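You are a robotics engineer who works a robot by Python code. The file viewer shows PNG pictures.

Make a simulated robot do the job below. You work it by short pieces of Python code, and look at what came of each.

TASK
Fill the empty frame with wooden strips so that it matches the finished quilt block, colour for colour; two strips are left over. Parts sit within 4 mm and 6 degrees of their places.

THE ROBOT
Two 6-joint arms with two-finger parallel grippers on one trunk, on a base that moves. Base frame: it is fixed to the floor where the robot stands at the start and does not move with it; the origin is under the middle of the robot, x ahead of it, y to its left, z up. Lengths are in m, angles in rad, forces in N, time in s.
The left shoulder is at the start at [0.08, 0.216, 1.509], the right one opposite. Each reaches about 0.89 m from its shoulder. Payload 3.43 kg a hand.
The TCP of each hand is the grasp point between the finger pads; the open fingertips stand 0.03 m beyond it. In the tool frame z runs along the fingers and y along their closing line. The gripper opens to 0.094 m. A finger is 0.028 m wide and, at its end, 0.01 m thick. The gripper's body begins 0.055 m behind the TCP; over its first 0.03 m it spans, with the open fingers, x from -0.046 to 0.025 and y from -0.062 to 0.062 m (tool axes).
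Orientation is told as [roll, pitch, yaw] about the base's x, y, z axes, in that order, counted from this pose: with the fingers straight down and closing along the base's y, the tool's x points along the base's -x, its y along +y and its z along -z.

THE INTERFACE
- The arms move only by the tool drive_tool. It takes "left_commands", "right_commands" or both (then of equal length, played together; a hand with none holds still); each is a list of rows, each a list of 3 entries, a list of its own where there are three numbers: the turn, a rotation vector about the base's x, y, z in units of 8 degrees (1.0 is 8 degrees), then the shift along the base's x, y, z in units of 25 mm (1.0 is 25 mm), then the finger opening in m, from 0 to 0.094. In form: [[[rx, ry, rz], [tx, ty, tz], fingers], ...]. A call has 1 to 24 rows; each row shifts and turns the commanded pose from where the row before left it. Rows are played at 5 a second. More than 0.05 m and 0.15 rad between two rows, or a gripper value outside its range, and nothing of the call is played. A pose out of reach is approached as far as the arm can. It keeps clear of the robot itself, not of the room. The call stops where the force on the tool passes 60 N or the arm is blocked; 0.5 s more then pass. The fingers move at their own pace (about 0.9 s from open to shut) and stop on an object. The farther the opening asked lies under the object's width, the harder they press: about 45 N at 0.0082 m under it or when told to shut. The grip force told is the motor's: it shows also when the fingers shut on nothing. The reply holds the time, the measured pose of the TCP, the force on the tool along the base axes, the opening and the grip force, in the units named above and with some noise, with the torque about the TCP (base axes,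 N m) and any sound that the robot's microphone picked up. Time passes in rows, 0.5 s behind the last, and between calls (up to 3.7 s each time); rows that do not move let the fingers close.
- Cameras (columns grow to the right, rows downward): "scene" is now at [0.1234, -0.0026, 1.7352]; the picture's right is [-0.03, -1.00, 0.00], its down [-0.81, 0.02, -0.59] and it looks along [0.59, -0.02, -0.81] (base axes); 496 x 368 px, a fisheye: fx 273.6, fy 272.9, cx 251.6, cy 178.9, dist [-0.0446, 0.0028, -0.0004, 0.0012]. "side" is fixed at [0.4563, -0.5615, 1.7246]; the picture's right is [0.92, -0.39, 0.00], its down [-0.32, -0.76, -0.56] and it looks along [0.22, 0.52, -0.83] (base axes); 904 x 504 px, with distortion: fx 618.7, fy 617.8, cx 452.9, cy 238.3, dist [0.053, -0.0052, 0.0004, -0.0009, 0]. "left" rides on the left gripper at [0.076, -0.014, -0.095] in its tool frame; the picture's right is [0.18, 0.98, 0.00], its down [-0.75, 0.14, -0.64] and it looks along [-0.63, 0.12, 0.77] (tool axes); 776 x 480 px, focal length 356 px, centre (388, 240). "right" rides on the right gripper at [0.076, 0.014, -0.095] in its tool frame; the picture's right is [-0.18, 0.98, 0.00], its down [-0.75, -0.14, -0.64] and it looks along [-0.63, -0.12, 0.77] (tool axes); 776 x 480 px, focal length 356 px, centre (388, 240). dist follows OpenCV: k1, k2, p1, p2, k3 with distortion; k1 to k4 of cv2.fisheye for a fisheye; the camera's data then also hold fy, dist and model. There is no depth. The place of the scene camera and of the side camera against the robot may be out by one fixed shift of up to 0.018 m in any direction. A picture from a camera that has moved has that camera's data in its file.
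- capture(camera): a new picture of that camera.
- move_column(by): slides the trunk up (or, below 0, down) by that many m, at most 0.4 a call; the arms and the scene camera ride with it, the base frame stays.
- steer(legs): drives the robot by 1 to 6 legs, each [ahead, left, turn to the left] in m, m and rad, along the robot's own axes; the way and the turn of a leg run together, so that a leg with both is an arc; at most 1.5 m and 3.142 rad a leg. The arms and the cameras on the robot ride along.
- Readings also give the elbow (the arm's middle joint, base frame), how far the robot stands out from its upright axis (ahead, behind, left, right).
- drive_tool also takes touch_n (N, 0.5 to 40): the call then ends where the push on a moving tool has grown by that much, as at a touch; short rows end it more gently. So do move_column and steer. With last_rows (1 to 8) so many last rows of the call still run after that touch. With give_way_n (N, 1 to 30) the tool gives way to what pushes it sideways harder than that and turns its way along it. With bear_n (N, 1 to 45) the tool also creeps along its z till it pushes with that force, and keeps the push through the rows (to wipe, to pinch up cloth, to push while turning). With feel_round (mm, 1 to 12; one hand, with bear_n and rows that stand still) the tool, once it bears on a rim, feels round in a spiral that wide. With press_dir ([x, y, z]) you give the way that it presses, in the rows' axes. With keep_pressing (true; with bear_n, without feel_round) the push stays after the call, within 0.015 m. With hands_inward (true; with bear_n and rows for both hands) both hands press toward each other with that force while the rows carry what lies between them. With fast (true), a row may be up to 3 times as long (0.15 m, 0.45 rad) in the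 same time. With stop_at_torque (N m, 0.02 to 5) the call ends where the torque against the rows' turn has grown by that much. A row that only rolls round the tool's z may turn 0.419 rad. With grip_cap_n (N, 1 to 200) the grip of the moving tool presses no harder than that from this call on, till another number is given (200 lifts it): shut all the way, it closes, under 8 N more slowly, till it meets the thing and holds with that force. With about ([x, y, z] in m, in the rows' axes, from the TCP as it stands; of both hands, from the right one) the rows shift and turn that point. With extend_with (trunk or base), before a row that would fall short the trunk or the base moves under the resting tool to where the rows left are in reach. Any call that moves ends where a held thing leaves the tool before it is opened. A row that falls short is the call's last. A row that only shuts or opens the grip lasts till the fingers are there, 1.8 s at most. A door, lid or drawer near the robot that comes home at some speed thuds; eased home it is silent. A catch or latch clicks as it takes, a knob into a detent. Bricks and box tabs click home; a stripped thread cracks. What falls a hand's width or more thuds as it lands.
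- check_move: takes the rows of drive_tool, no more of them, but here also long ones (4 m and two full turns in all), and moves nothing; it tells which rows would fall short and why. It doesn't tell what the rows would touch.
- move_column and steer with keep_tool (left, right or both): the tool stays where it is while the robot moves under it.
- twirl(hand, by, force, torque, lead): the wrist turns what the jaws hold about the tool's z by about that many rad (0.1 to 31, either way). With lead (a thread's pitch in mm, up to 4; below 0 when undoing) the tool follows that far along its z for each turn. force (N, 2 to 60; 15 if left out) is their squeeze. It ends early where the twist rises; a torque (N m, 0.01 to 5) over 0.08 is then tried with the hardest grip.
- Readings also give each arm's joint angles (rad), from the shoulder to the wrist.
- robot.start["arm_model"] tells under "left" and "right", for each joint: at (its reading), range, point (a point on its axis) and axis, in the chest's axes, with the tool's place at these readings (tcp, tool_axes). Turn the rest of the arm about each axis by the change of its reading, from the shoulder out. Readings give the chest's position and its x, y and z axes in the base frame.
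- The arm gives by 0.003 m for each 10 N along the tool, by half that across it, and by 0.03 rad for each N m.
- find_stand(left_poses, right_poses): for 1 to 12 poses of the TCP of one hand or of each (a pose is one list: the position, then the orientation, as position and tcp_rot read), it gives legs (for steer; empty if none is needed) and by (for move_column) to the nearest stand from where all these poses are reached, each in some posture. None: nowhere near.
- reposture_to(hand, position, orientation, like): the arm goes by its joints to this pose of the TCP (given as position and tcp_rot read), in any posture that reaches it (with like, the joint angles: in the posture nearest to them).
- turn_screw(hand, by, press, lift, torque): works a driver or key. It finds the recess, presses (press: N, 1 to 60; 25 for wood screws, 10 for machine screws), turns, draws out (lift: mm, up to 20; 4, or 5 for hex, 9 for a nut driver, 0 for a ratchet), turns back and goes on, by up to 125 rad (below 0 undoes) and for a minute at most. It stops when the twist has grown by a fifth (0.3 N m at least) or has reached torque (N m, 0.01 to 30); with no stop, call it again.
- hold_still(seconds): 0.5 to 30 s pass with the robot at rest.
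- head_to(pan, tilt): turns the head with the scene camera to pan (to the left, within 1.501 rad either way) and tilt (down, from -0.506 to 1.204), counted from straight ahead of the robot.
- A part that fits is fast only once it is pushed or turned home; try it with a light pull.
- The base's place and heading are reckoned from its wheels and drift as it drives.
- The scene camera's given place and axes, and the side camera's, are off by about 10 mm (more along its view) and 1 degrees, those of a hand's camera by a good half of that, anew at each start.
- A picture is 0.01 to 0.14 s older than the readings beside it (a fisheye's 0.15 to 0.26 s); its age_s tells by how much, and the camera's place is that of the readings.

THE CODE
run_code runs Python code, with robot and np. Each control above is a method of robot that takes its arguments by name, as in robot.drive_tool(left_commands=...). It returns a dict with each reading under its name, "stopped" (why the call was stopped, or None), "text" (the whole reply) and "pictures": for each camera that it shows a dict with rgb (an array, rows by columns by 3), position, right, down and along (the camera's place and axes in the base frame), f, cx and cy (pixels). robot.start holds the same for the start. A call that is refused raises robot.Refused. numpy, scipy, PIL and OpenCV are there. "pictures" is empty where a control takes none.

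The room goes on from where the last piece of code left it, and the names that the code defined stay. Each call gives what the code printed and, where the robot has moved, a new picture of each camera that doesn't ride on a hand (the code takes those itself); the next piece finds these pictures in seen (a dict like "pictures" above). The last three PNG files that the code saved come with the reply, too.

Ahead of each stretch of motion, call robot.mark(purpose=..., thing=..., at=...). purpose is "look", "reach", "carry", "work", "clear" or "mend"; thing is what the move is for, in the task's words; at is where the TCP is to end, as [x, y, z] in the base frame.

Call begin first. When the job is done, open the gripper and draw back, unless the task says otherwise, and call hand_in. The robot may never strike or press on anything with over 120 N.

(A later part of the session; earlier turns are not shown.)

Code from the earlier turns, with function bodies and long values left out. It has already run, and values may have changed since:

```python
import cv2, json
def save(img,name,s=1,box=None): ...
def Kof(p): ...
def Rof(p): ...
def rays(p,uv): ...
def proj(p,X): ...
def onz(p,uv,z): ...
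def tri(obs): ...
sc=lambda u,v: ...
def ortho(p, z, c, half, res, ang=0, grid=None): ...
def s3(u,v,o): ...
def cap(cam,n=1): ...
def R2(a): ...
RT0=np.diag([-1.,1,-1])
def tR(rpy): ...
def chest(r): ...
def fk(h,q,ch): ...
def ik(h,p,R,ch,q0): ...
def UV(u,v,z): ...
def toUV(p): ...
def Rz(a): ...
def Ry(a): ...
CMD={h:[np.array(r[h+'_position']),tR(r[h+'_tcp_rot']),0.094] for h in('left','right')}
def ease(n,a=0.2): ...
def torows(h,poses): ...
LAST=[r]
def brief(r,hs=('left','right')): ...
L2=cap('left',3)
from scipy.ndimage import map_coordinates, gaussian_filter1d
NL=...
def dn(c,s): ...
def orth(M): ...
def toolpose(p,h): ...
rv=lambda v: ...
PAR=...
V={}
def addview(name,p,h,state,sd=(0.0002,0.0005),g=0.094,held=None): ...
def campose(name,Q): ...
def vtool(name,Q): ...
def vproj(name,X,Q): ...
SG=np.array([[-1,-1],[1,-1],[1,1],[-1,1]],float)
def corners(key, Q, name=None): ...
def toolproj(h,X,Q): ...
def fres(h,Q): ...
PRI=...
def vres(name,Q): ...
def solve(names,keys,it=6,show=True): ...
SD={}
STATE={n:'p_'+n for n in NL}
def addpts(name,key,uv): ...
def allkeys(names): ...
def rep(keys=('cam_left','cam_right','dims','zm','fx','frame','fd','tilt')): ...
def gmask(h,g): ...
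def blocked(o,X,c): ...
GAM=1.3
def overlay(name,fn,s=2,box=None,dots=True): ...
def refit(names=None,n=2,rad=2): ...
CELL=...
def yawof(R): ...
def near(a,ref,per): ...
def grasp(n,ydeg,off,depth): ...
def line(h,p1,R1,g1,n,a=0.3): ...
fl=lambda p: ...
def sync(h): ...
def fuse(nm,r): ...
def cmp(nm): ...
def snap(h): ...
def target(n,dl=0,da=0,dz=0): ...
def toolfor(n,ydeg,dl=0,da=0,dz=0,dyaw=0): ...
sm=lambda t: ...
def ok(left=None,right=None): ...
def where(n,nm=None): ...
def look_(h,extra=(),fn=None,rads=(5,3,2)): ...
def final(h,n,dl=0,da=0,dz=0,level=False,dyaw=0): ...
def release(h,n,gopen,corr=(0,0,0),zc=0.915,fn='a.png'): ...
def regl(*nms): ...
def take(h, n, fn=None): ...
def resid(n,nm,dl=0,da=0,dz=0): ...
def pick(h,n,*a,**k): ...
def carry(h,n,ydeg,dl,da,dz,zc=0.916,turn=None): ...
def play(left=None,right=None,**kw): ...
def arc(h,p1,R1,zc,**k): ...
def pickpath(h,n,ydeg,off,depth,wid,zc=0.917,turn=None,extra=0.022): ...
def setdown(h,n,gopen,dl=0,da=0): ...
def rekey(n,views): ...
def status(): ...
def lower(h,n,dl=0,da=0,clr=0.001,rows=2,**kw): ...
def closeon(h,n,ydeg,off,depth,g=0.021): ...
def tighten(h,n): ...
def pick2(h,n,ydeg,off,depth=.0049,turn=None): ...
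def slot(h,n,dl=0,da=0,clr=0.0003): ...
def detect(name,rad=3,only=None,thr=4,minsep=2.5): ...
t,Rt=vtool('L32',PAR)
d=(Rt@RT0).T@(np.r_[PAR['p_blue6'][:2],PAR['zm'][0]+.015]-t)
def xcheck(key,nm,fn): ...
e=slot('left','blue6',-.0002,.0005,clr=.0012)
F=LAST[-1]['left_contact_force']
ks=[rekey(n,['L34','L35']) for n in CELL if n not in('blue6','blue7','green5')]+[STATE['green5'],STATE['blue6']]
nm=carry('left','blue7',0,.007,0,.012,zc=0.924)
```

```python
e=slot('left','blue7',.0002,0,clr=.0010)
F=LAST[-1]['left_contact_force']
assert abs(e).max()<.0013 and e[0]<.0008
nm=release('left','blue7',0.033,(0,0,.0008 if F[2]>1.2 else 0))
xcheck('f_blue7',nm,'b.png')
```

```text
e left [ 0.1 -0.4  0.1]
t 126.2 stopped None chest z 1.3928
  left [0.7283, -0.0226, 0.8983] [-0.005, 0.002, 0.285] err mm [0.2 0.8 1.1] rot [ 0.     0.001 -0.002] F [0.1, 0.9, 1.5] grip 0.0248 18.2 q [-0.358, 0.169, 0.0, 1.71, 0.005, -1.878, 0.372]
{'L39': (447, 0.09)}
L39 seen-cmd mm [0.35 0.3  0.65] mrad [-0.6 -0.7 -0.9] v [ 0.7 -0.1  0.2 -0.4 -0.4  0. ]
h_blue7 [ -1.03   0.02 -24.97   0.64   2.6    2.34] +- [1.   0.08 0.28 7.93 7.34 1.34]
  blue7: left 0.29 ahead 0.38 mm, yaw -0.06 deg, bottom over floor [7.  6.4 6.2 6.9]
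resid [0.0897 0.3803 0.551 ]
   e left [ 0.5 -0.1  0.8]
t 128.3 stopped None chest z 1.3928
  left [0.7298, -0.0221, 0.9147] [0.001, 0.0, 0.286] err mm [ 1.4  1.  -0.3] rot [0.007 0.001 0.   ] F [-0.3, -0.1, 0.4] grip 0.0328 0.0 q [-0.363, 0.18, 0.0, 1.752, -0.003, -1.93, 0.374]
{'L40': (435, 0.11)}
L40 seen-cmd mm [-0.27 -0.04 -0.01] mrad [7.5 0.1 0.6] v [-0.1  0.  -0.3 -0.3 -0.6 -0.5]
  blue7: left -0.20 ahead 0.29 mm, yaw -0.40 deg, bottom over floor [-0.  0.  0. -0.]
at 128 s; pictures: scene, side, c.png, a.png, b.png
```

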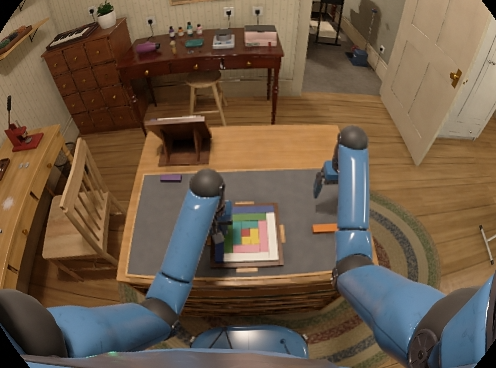

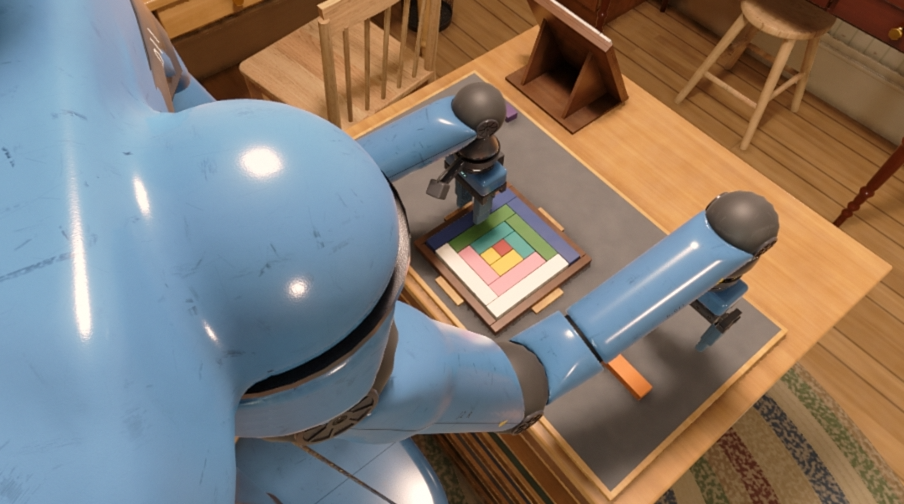

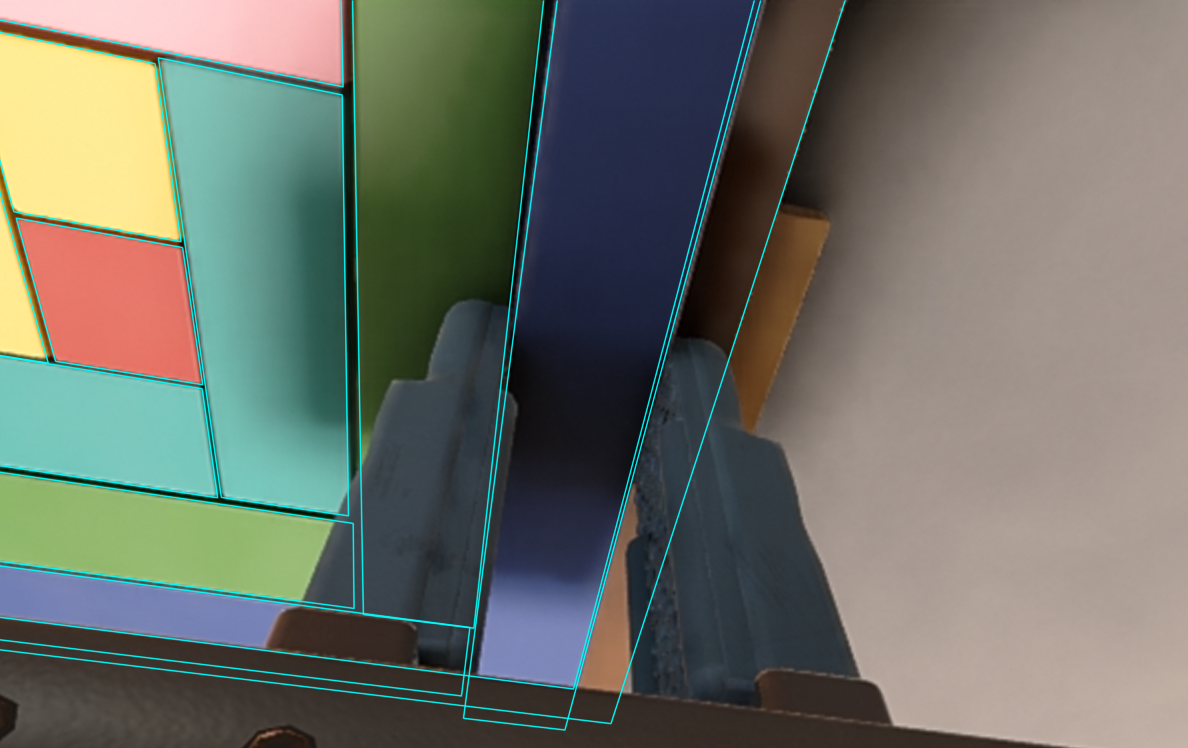

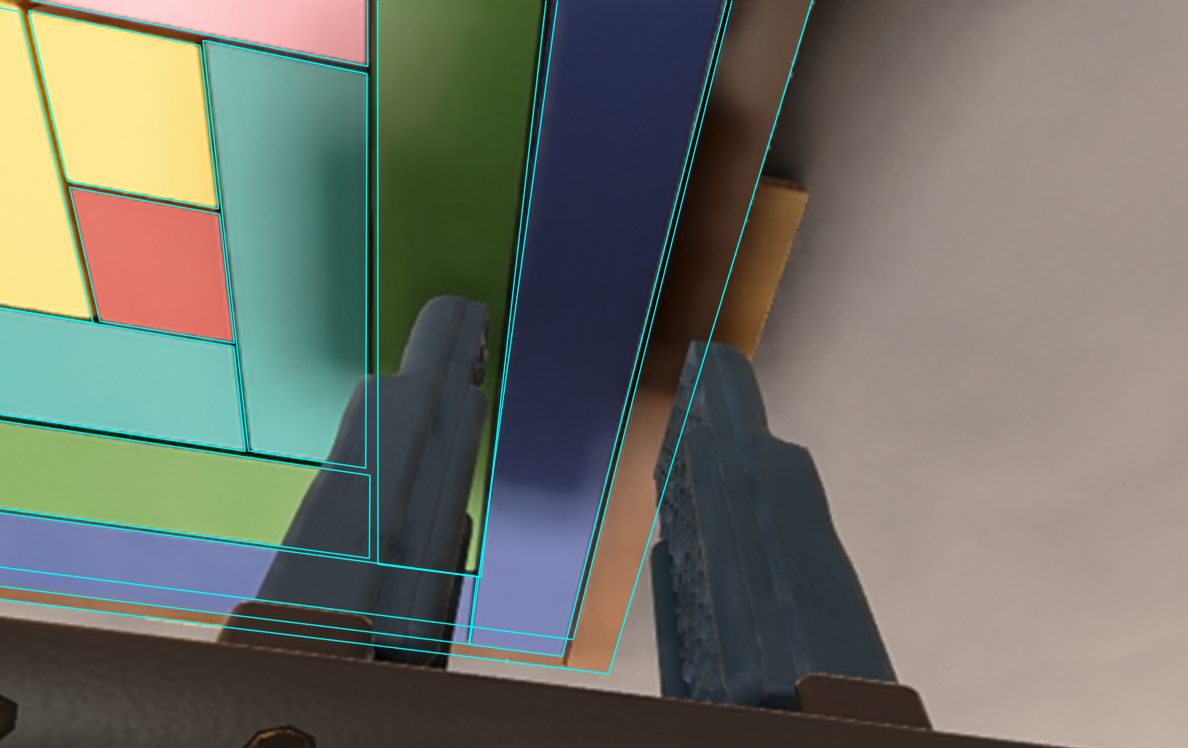

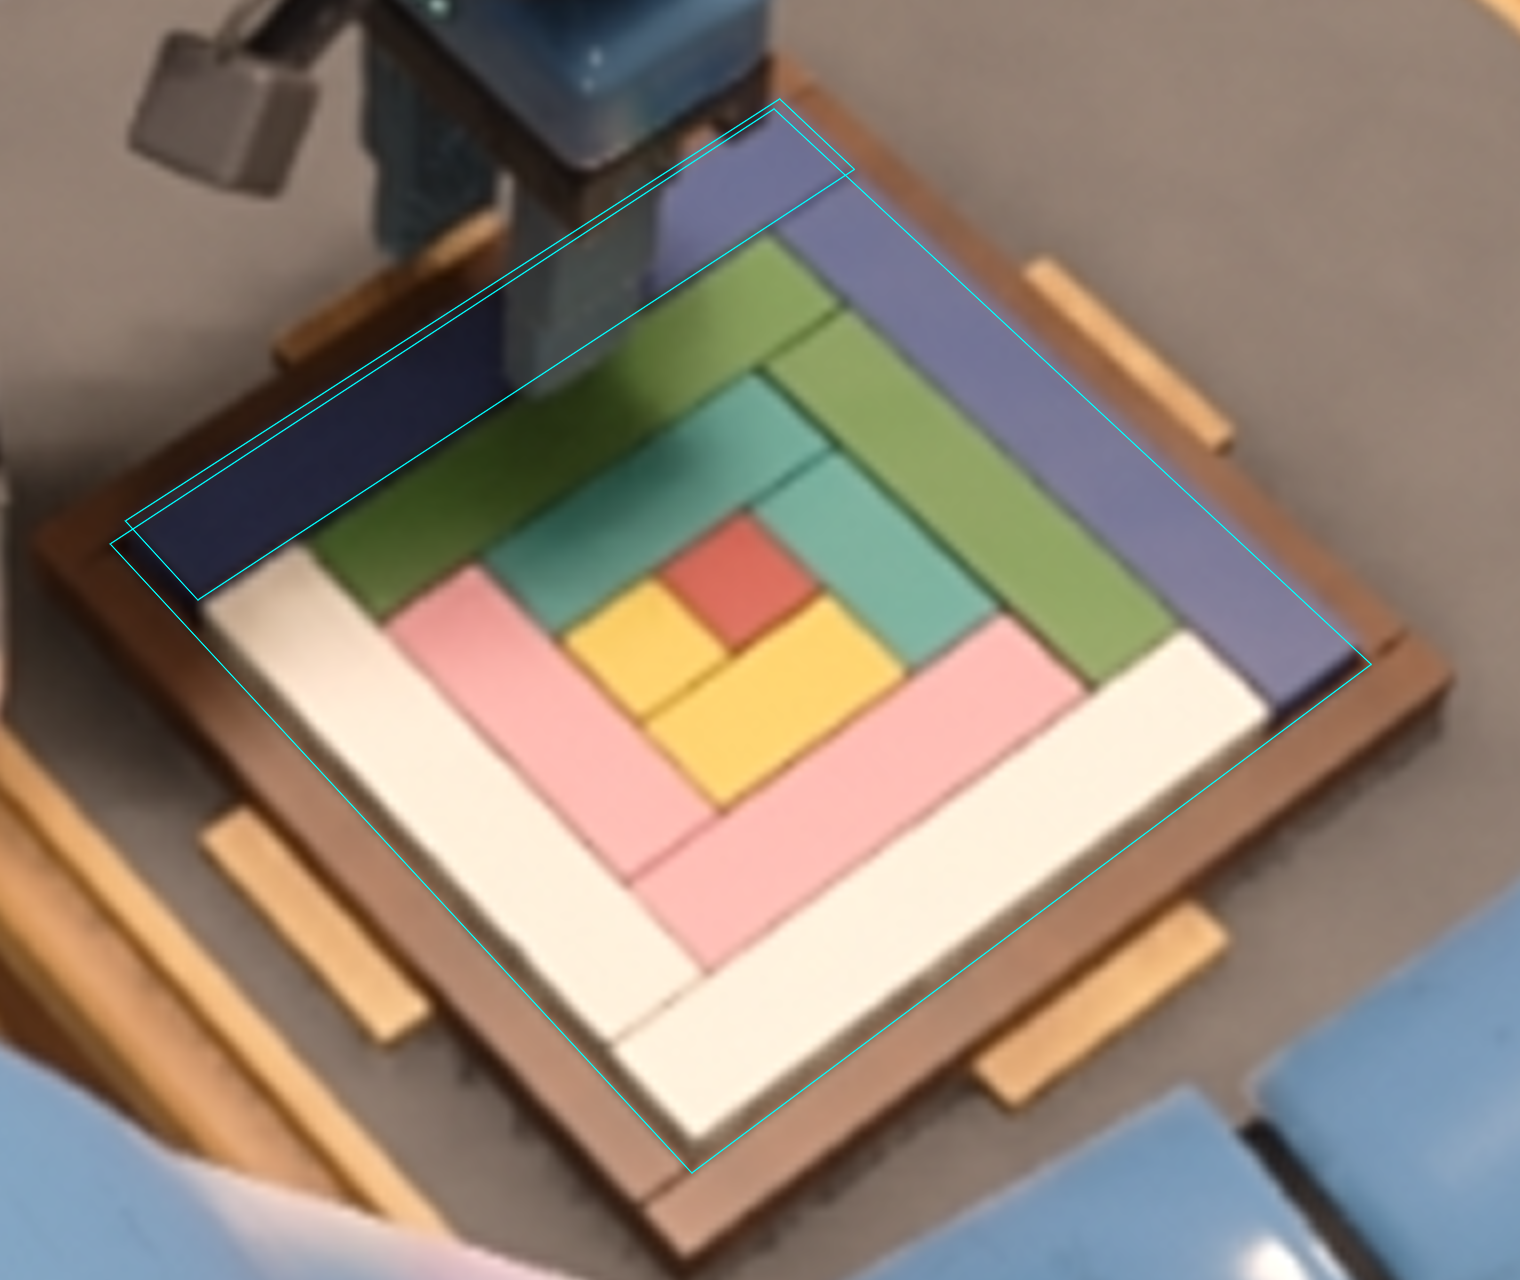

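```python
pk=UV(0.775,-0.04,0.955)
pL=line('left',pk,CMD['left'][1],0.094,8);ok(pL)
robot.mark(purpose='clear',thing='filled frame',at=fl(pk))
r=play(pL)
Sf=cap('side',4)
ks=[rekey(n,['L40']) for n in CELL]
addview('Sf',Sf,None,{n:STATE[n] for n in list(CELL)+['red']},(0.02,0.02));PAR['v_Sf']=PAR['v_S0'].copy()
for rad in(2,1.5):
    detect('Sf',rad,minsep=0);detect('L40',rad+1);solve(['Sf','L40'],['v_L40']+ks,3)
status()
res=0.00033;N=660;uu,vv=np.meshgrid(np.arange(N),np.arange(N));x,y,f=PAR['frame']
XY=np.c_[(N/2-vv.ravel())*res,(N/2-uu.ravel())*res]@R2(f).T+[x,y]
m=vproj('S0',np.c_[XY,np.full(N*N,PAR['zm'][0]+.025)],PAR).reshape(N,N,2).astype(np.float32)
A=cv2.remap(Sf['rgb'],m[...,0],m[...,1],cv2.INTER_CUBIC)
src=(dn([(272,268),(1066,77),(1359,516),(138,764)],4.5)+[250,10]).astype(np.float32);s=0.0905/res
B=cv2.warpPerspective(L2['rgb'],cv2.getPerspectiveTransform(src,(N/2+SG*s).astype(np.float32)),(N,N),flags=cv2.INTER_CUBIC)
for im in(A,B):
    for n,(l,a,d) in CELL.items():
        hl,ha=(NL[n]/2,.5) if d else (.5,NL[n]/2)
        cv2.rectangle(im,(int(N/2-(l+hl)*.026/res),int(N/2-(a+ha)*.026/res)),(int(N/2-(l-hl)*.026/res),int(N/2-(a-ha)*.026/res)),(0,255,255),1)
save(np.hstack([B,A]),'a.png');save(Sf['rgb'],'b.png',7,(410,175,600,335))
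```

```text
e left [ 0.2 -0.1  0.7]
t 130.4 stopped None chest z 1.3928
  left [0.7553, 0.1784, 0.9517] [-0.001, 0.001, 0.286] err mm [-0.1  0.6 -3.3] rot [-0.003  0.001 -0.   ] F [-0.2, -0.4, -0.4] grip 0.0943 0.0 q [0.087, 0.356, 0.0, 1.621, 0.0, -1.979, -0.077]
{'Sf': (546, 0.16), 'L40': (428, 0.05)}
{'Sf': (535, 0.14), 'L40': (490, 0.07)}
  yel1: left -0.36 ahead 0.19 mm, yaw 0.13 deg, bottom over floor [-0. -0. -0. -0.]
  yel2: left -0.16 ahead 0.49 mm, yaw 0.12 deg, bottom over floor [-0. -0. -0. -0.]
  teal2: left -0.40 ahead -0.46 mm, yaw -0.18 deg, bottom over floor [-0. -0. -0. -0.]
  teal3: left -0.44 ahead -0.64 mm, yaw 0.18 deg, bottom over floor [ 0. -0. -0. -0.]
  pink3: left -0.95 ahead -0.24 mm, yaw 0.22 deg, bottom over floor [-0. -0. -0. -0.]
  pink4: left -0.16 ahead -0.46 mm, yaw 0.23 deg, bottom over floor [-0. -0. -0. -0.]
  green4: left -0.56 ahead 0.14 mm, yaw -0.11 deg, bottom over floor [-0.  0.  0. -0.]
  green5: left -0.54 ahead 2.07 mm, yaw 0.03 deg, bottom over floor [-0.  0.  0. -0.]
  white5: left 0.38 ahead -0.37 mm, yaw 0.01 deg, bottom over floor [-0.  -0.1 -0.  -0. ]
  white6: left 0.03 ahead -0.42 mm, yaw -0.15 deg, bottom over floor [-0.1 -0.  -0.  -0.1]
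  blue6: left -0.58 ahead -0.04 mm, yaw -0.05 deg, bottom over floor [-0.  0.  0. -0.]
  blue7: left -0.32 ahead 0.30 mm, yaw -0.34 deg, bottom over floor [-0.  0.  0. -0.]
at 130 s; pictures: scene, side, a.png, b.png
```

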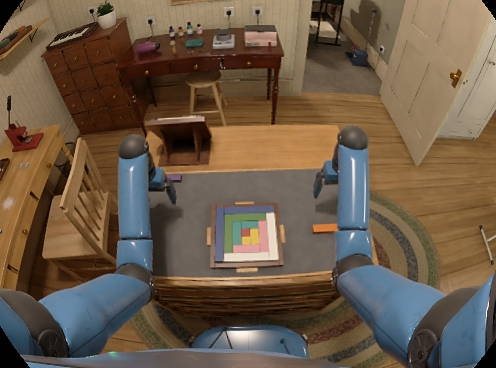

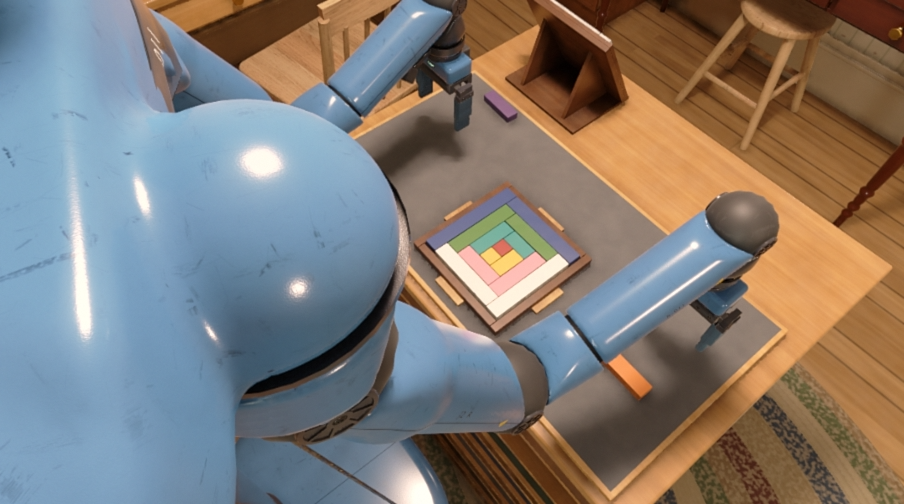

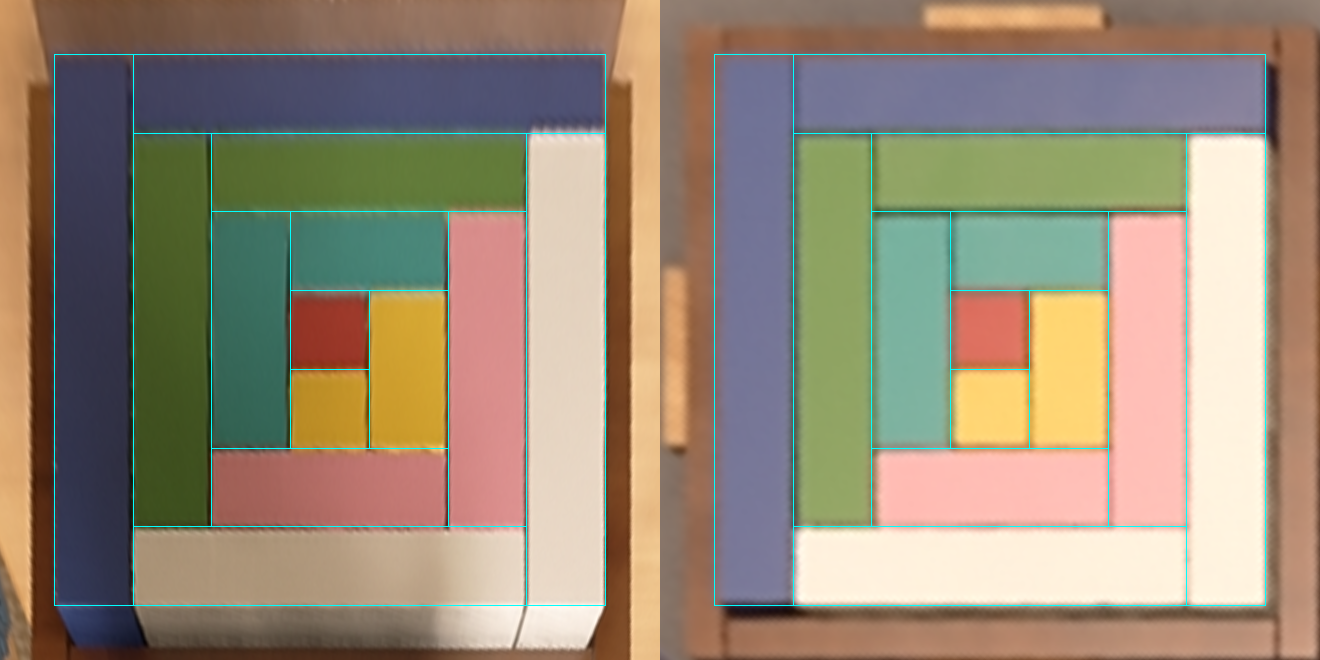

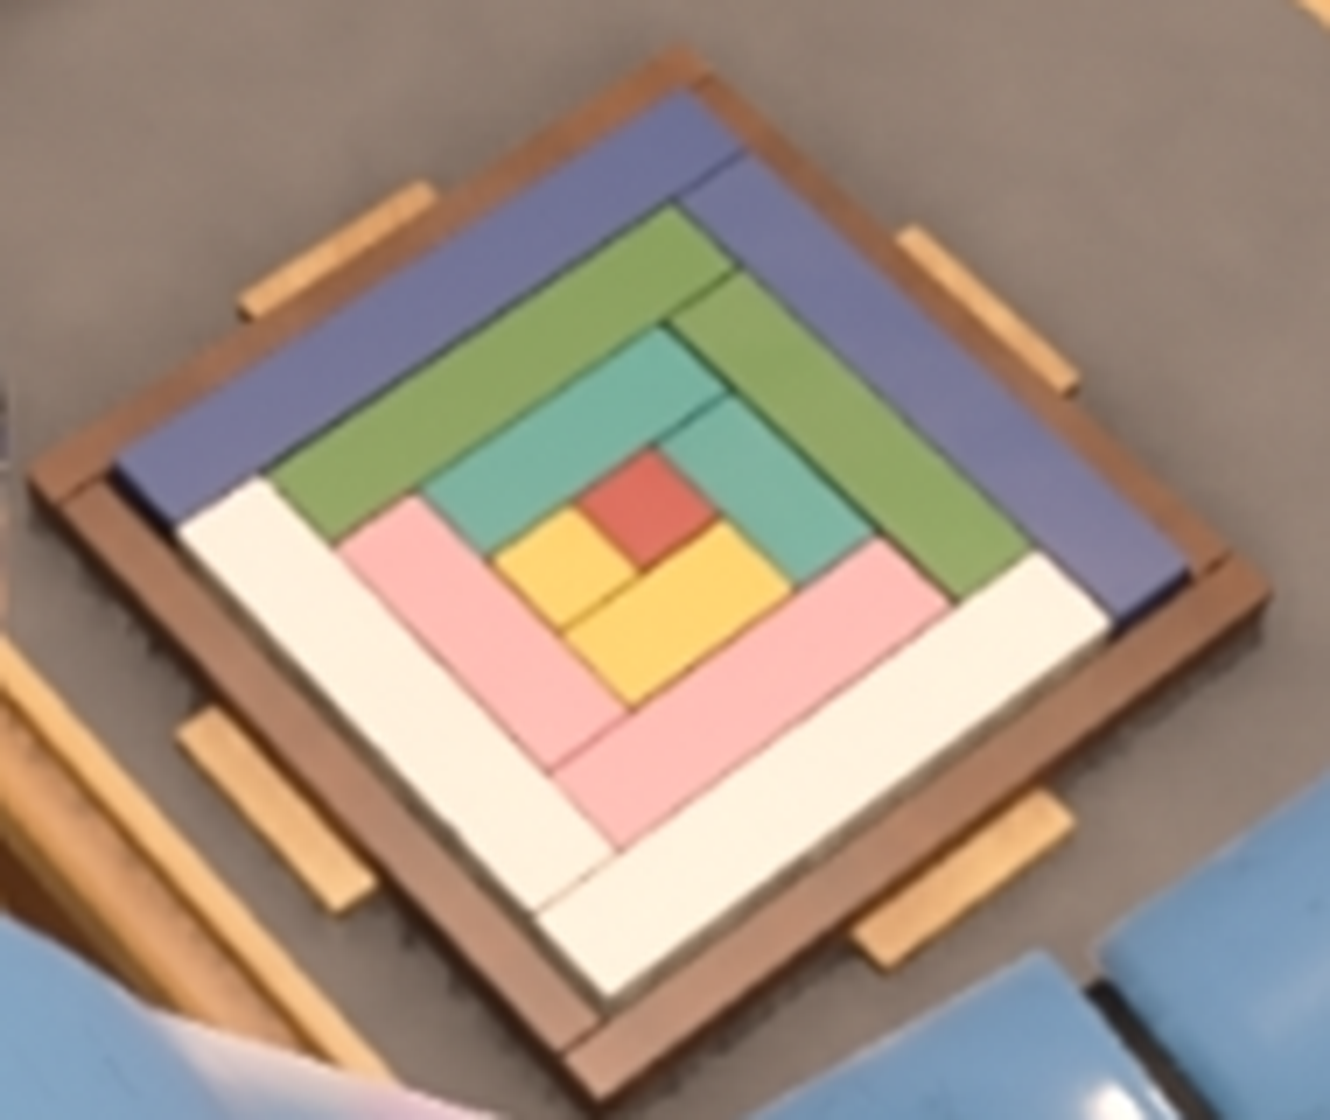

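Request:
hand_in()

```text
Handed in.
```

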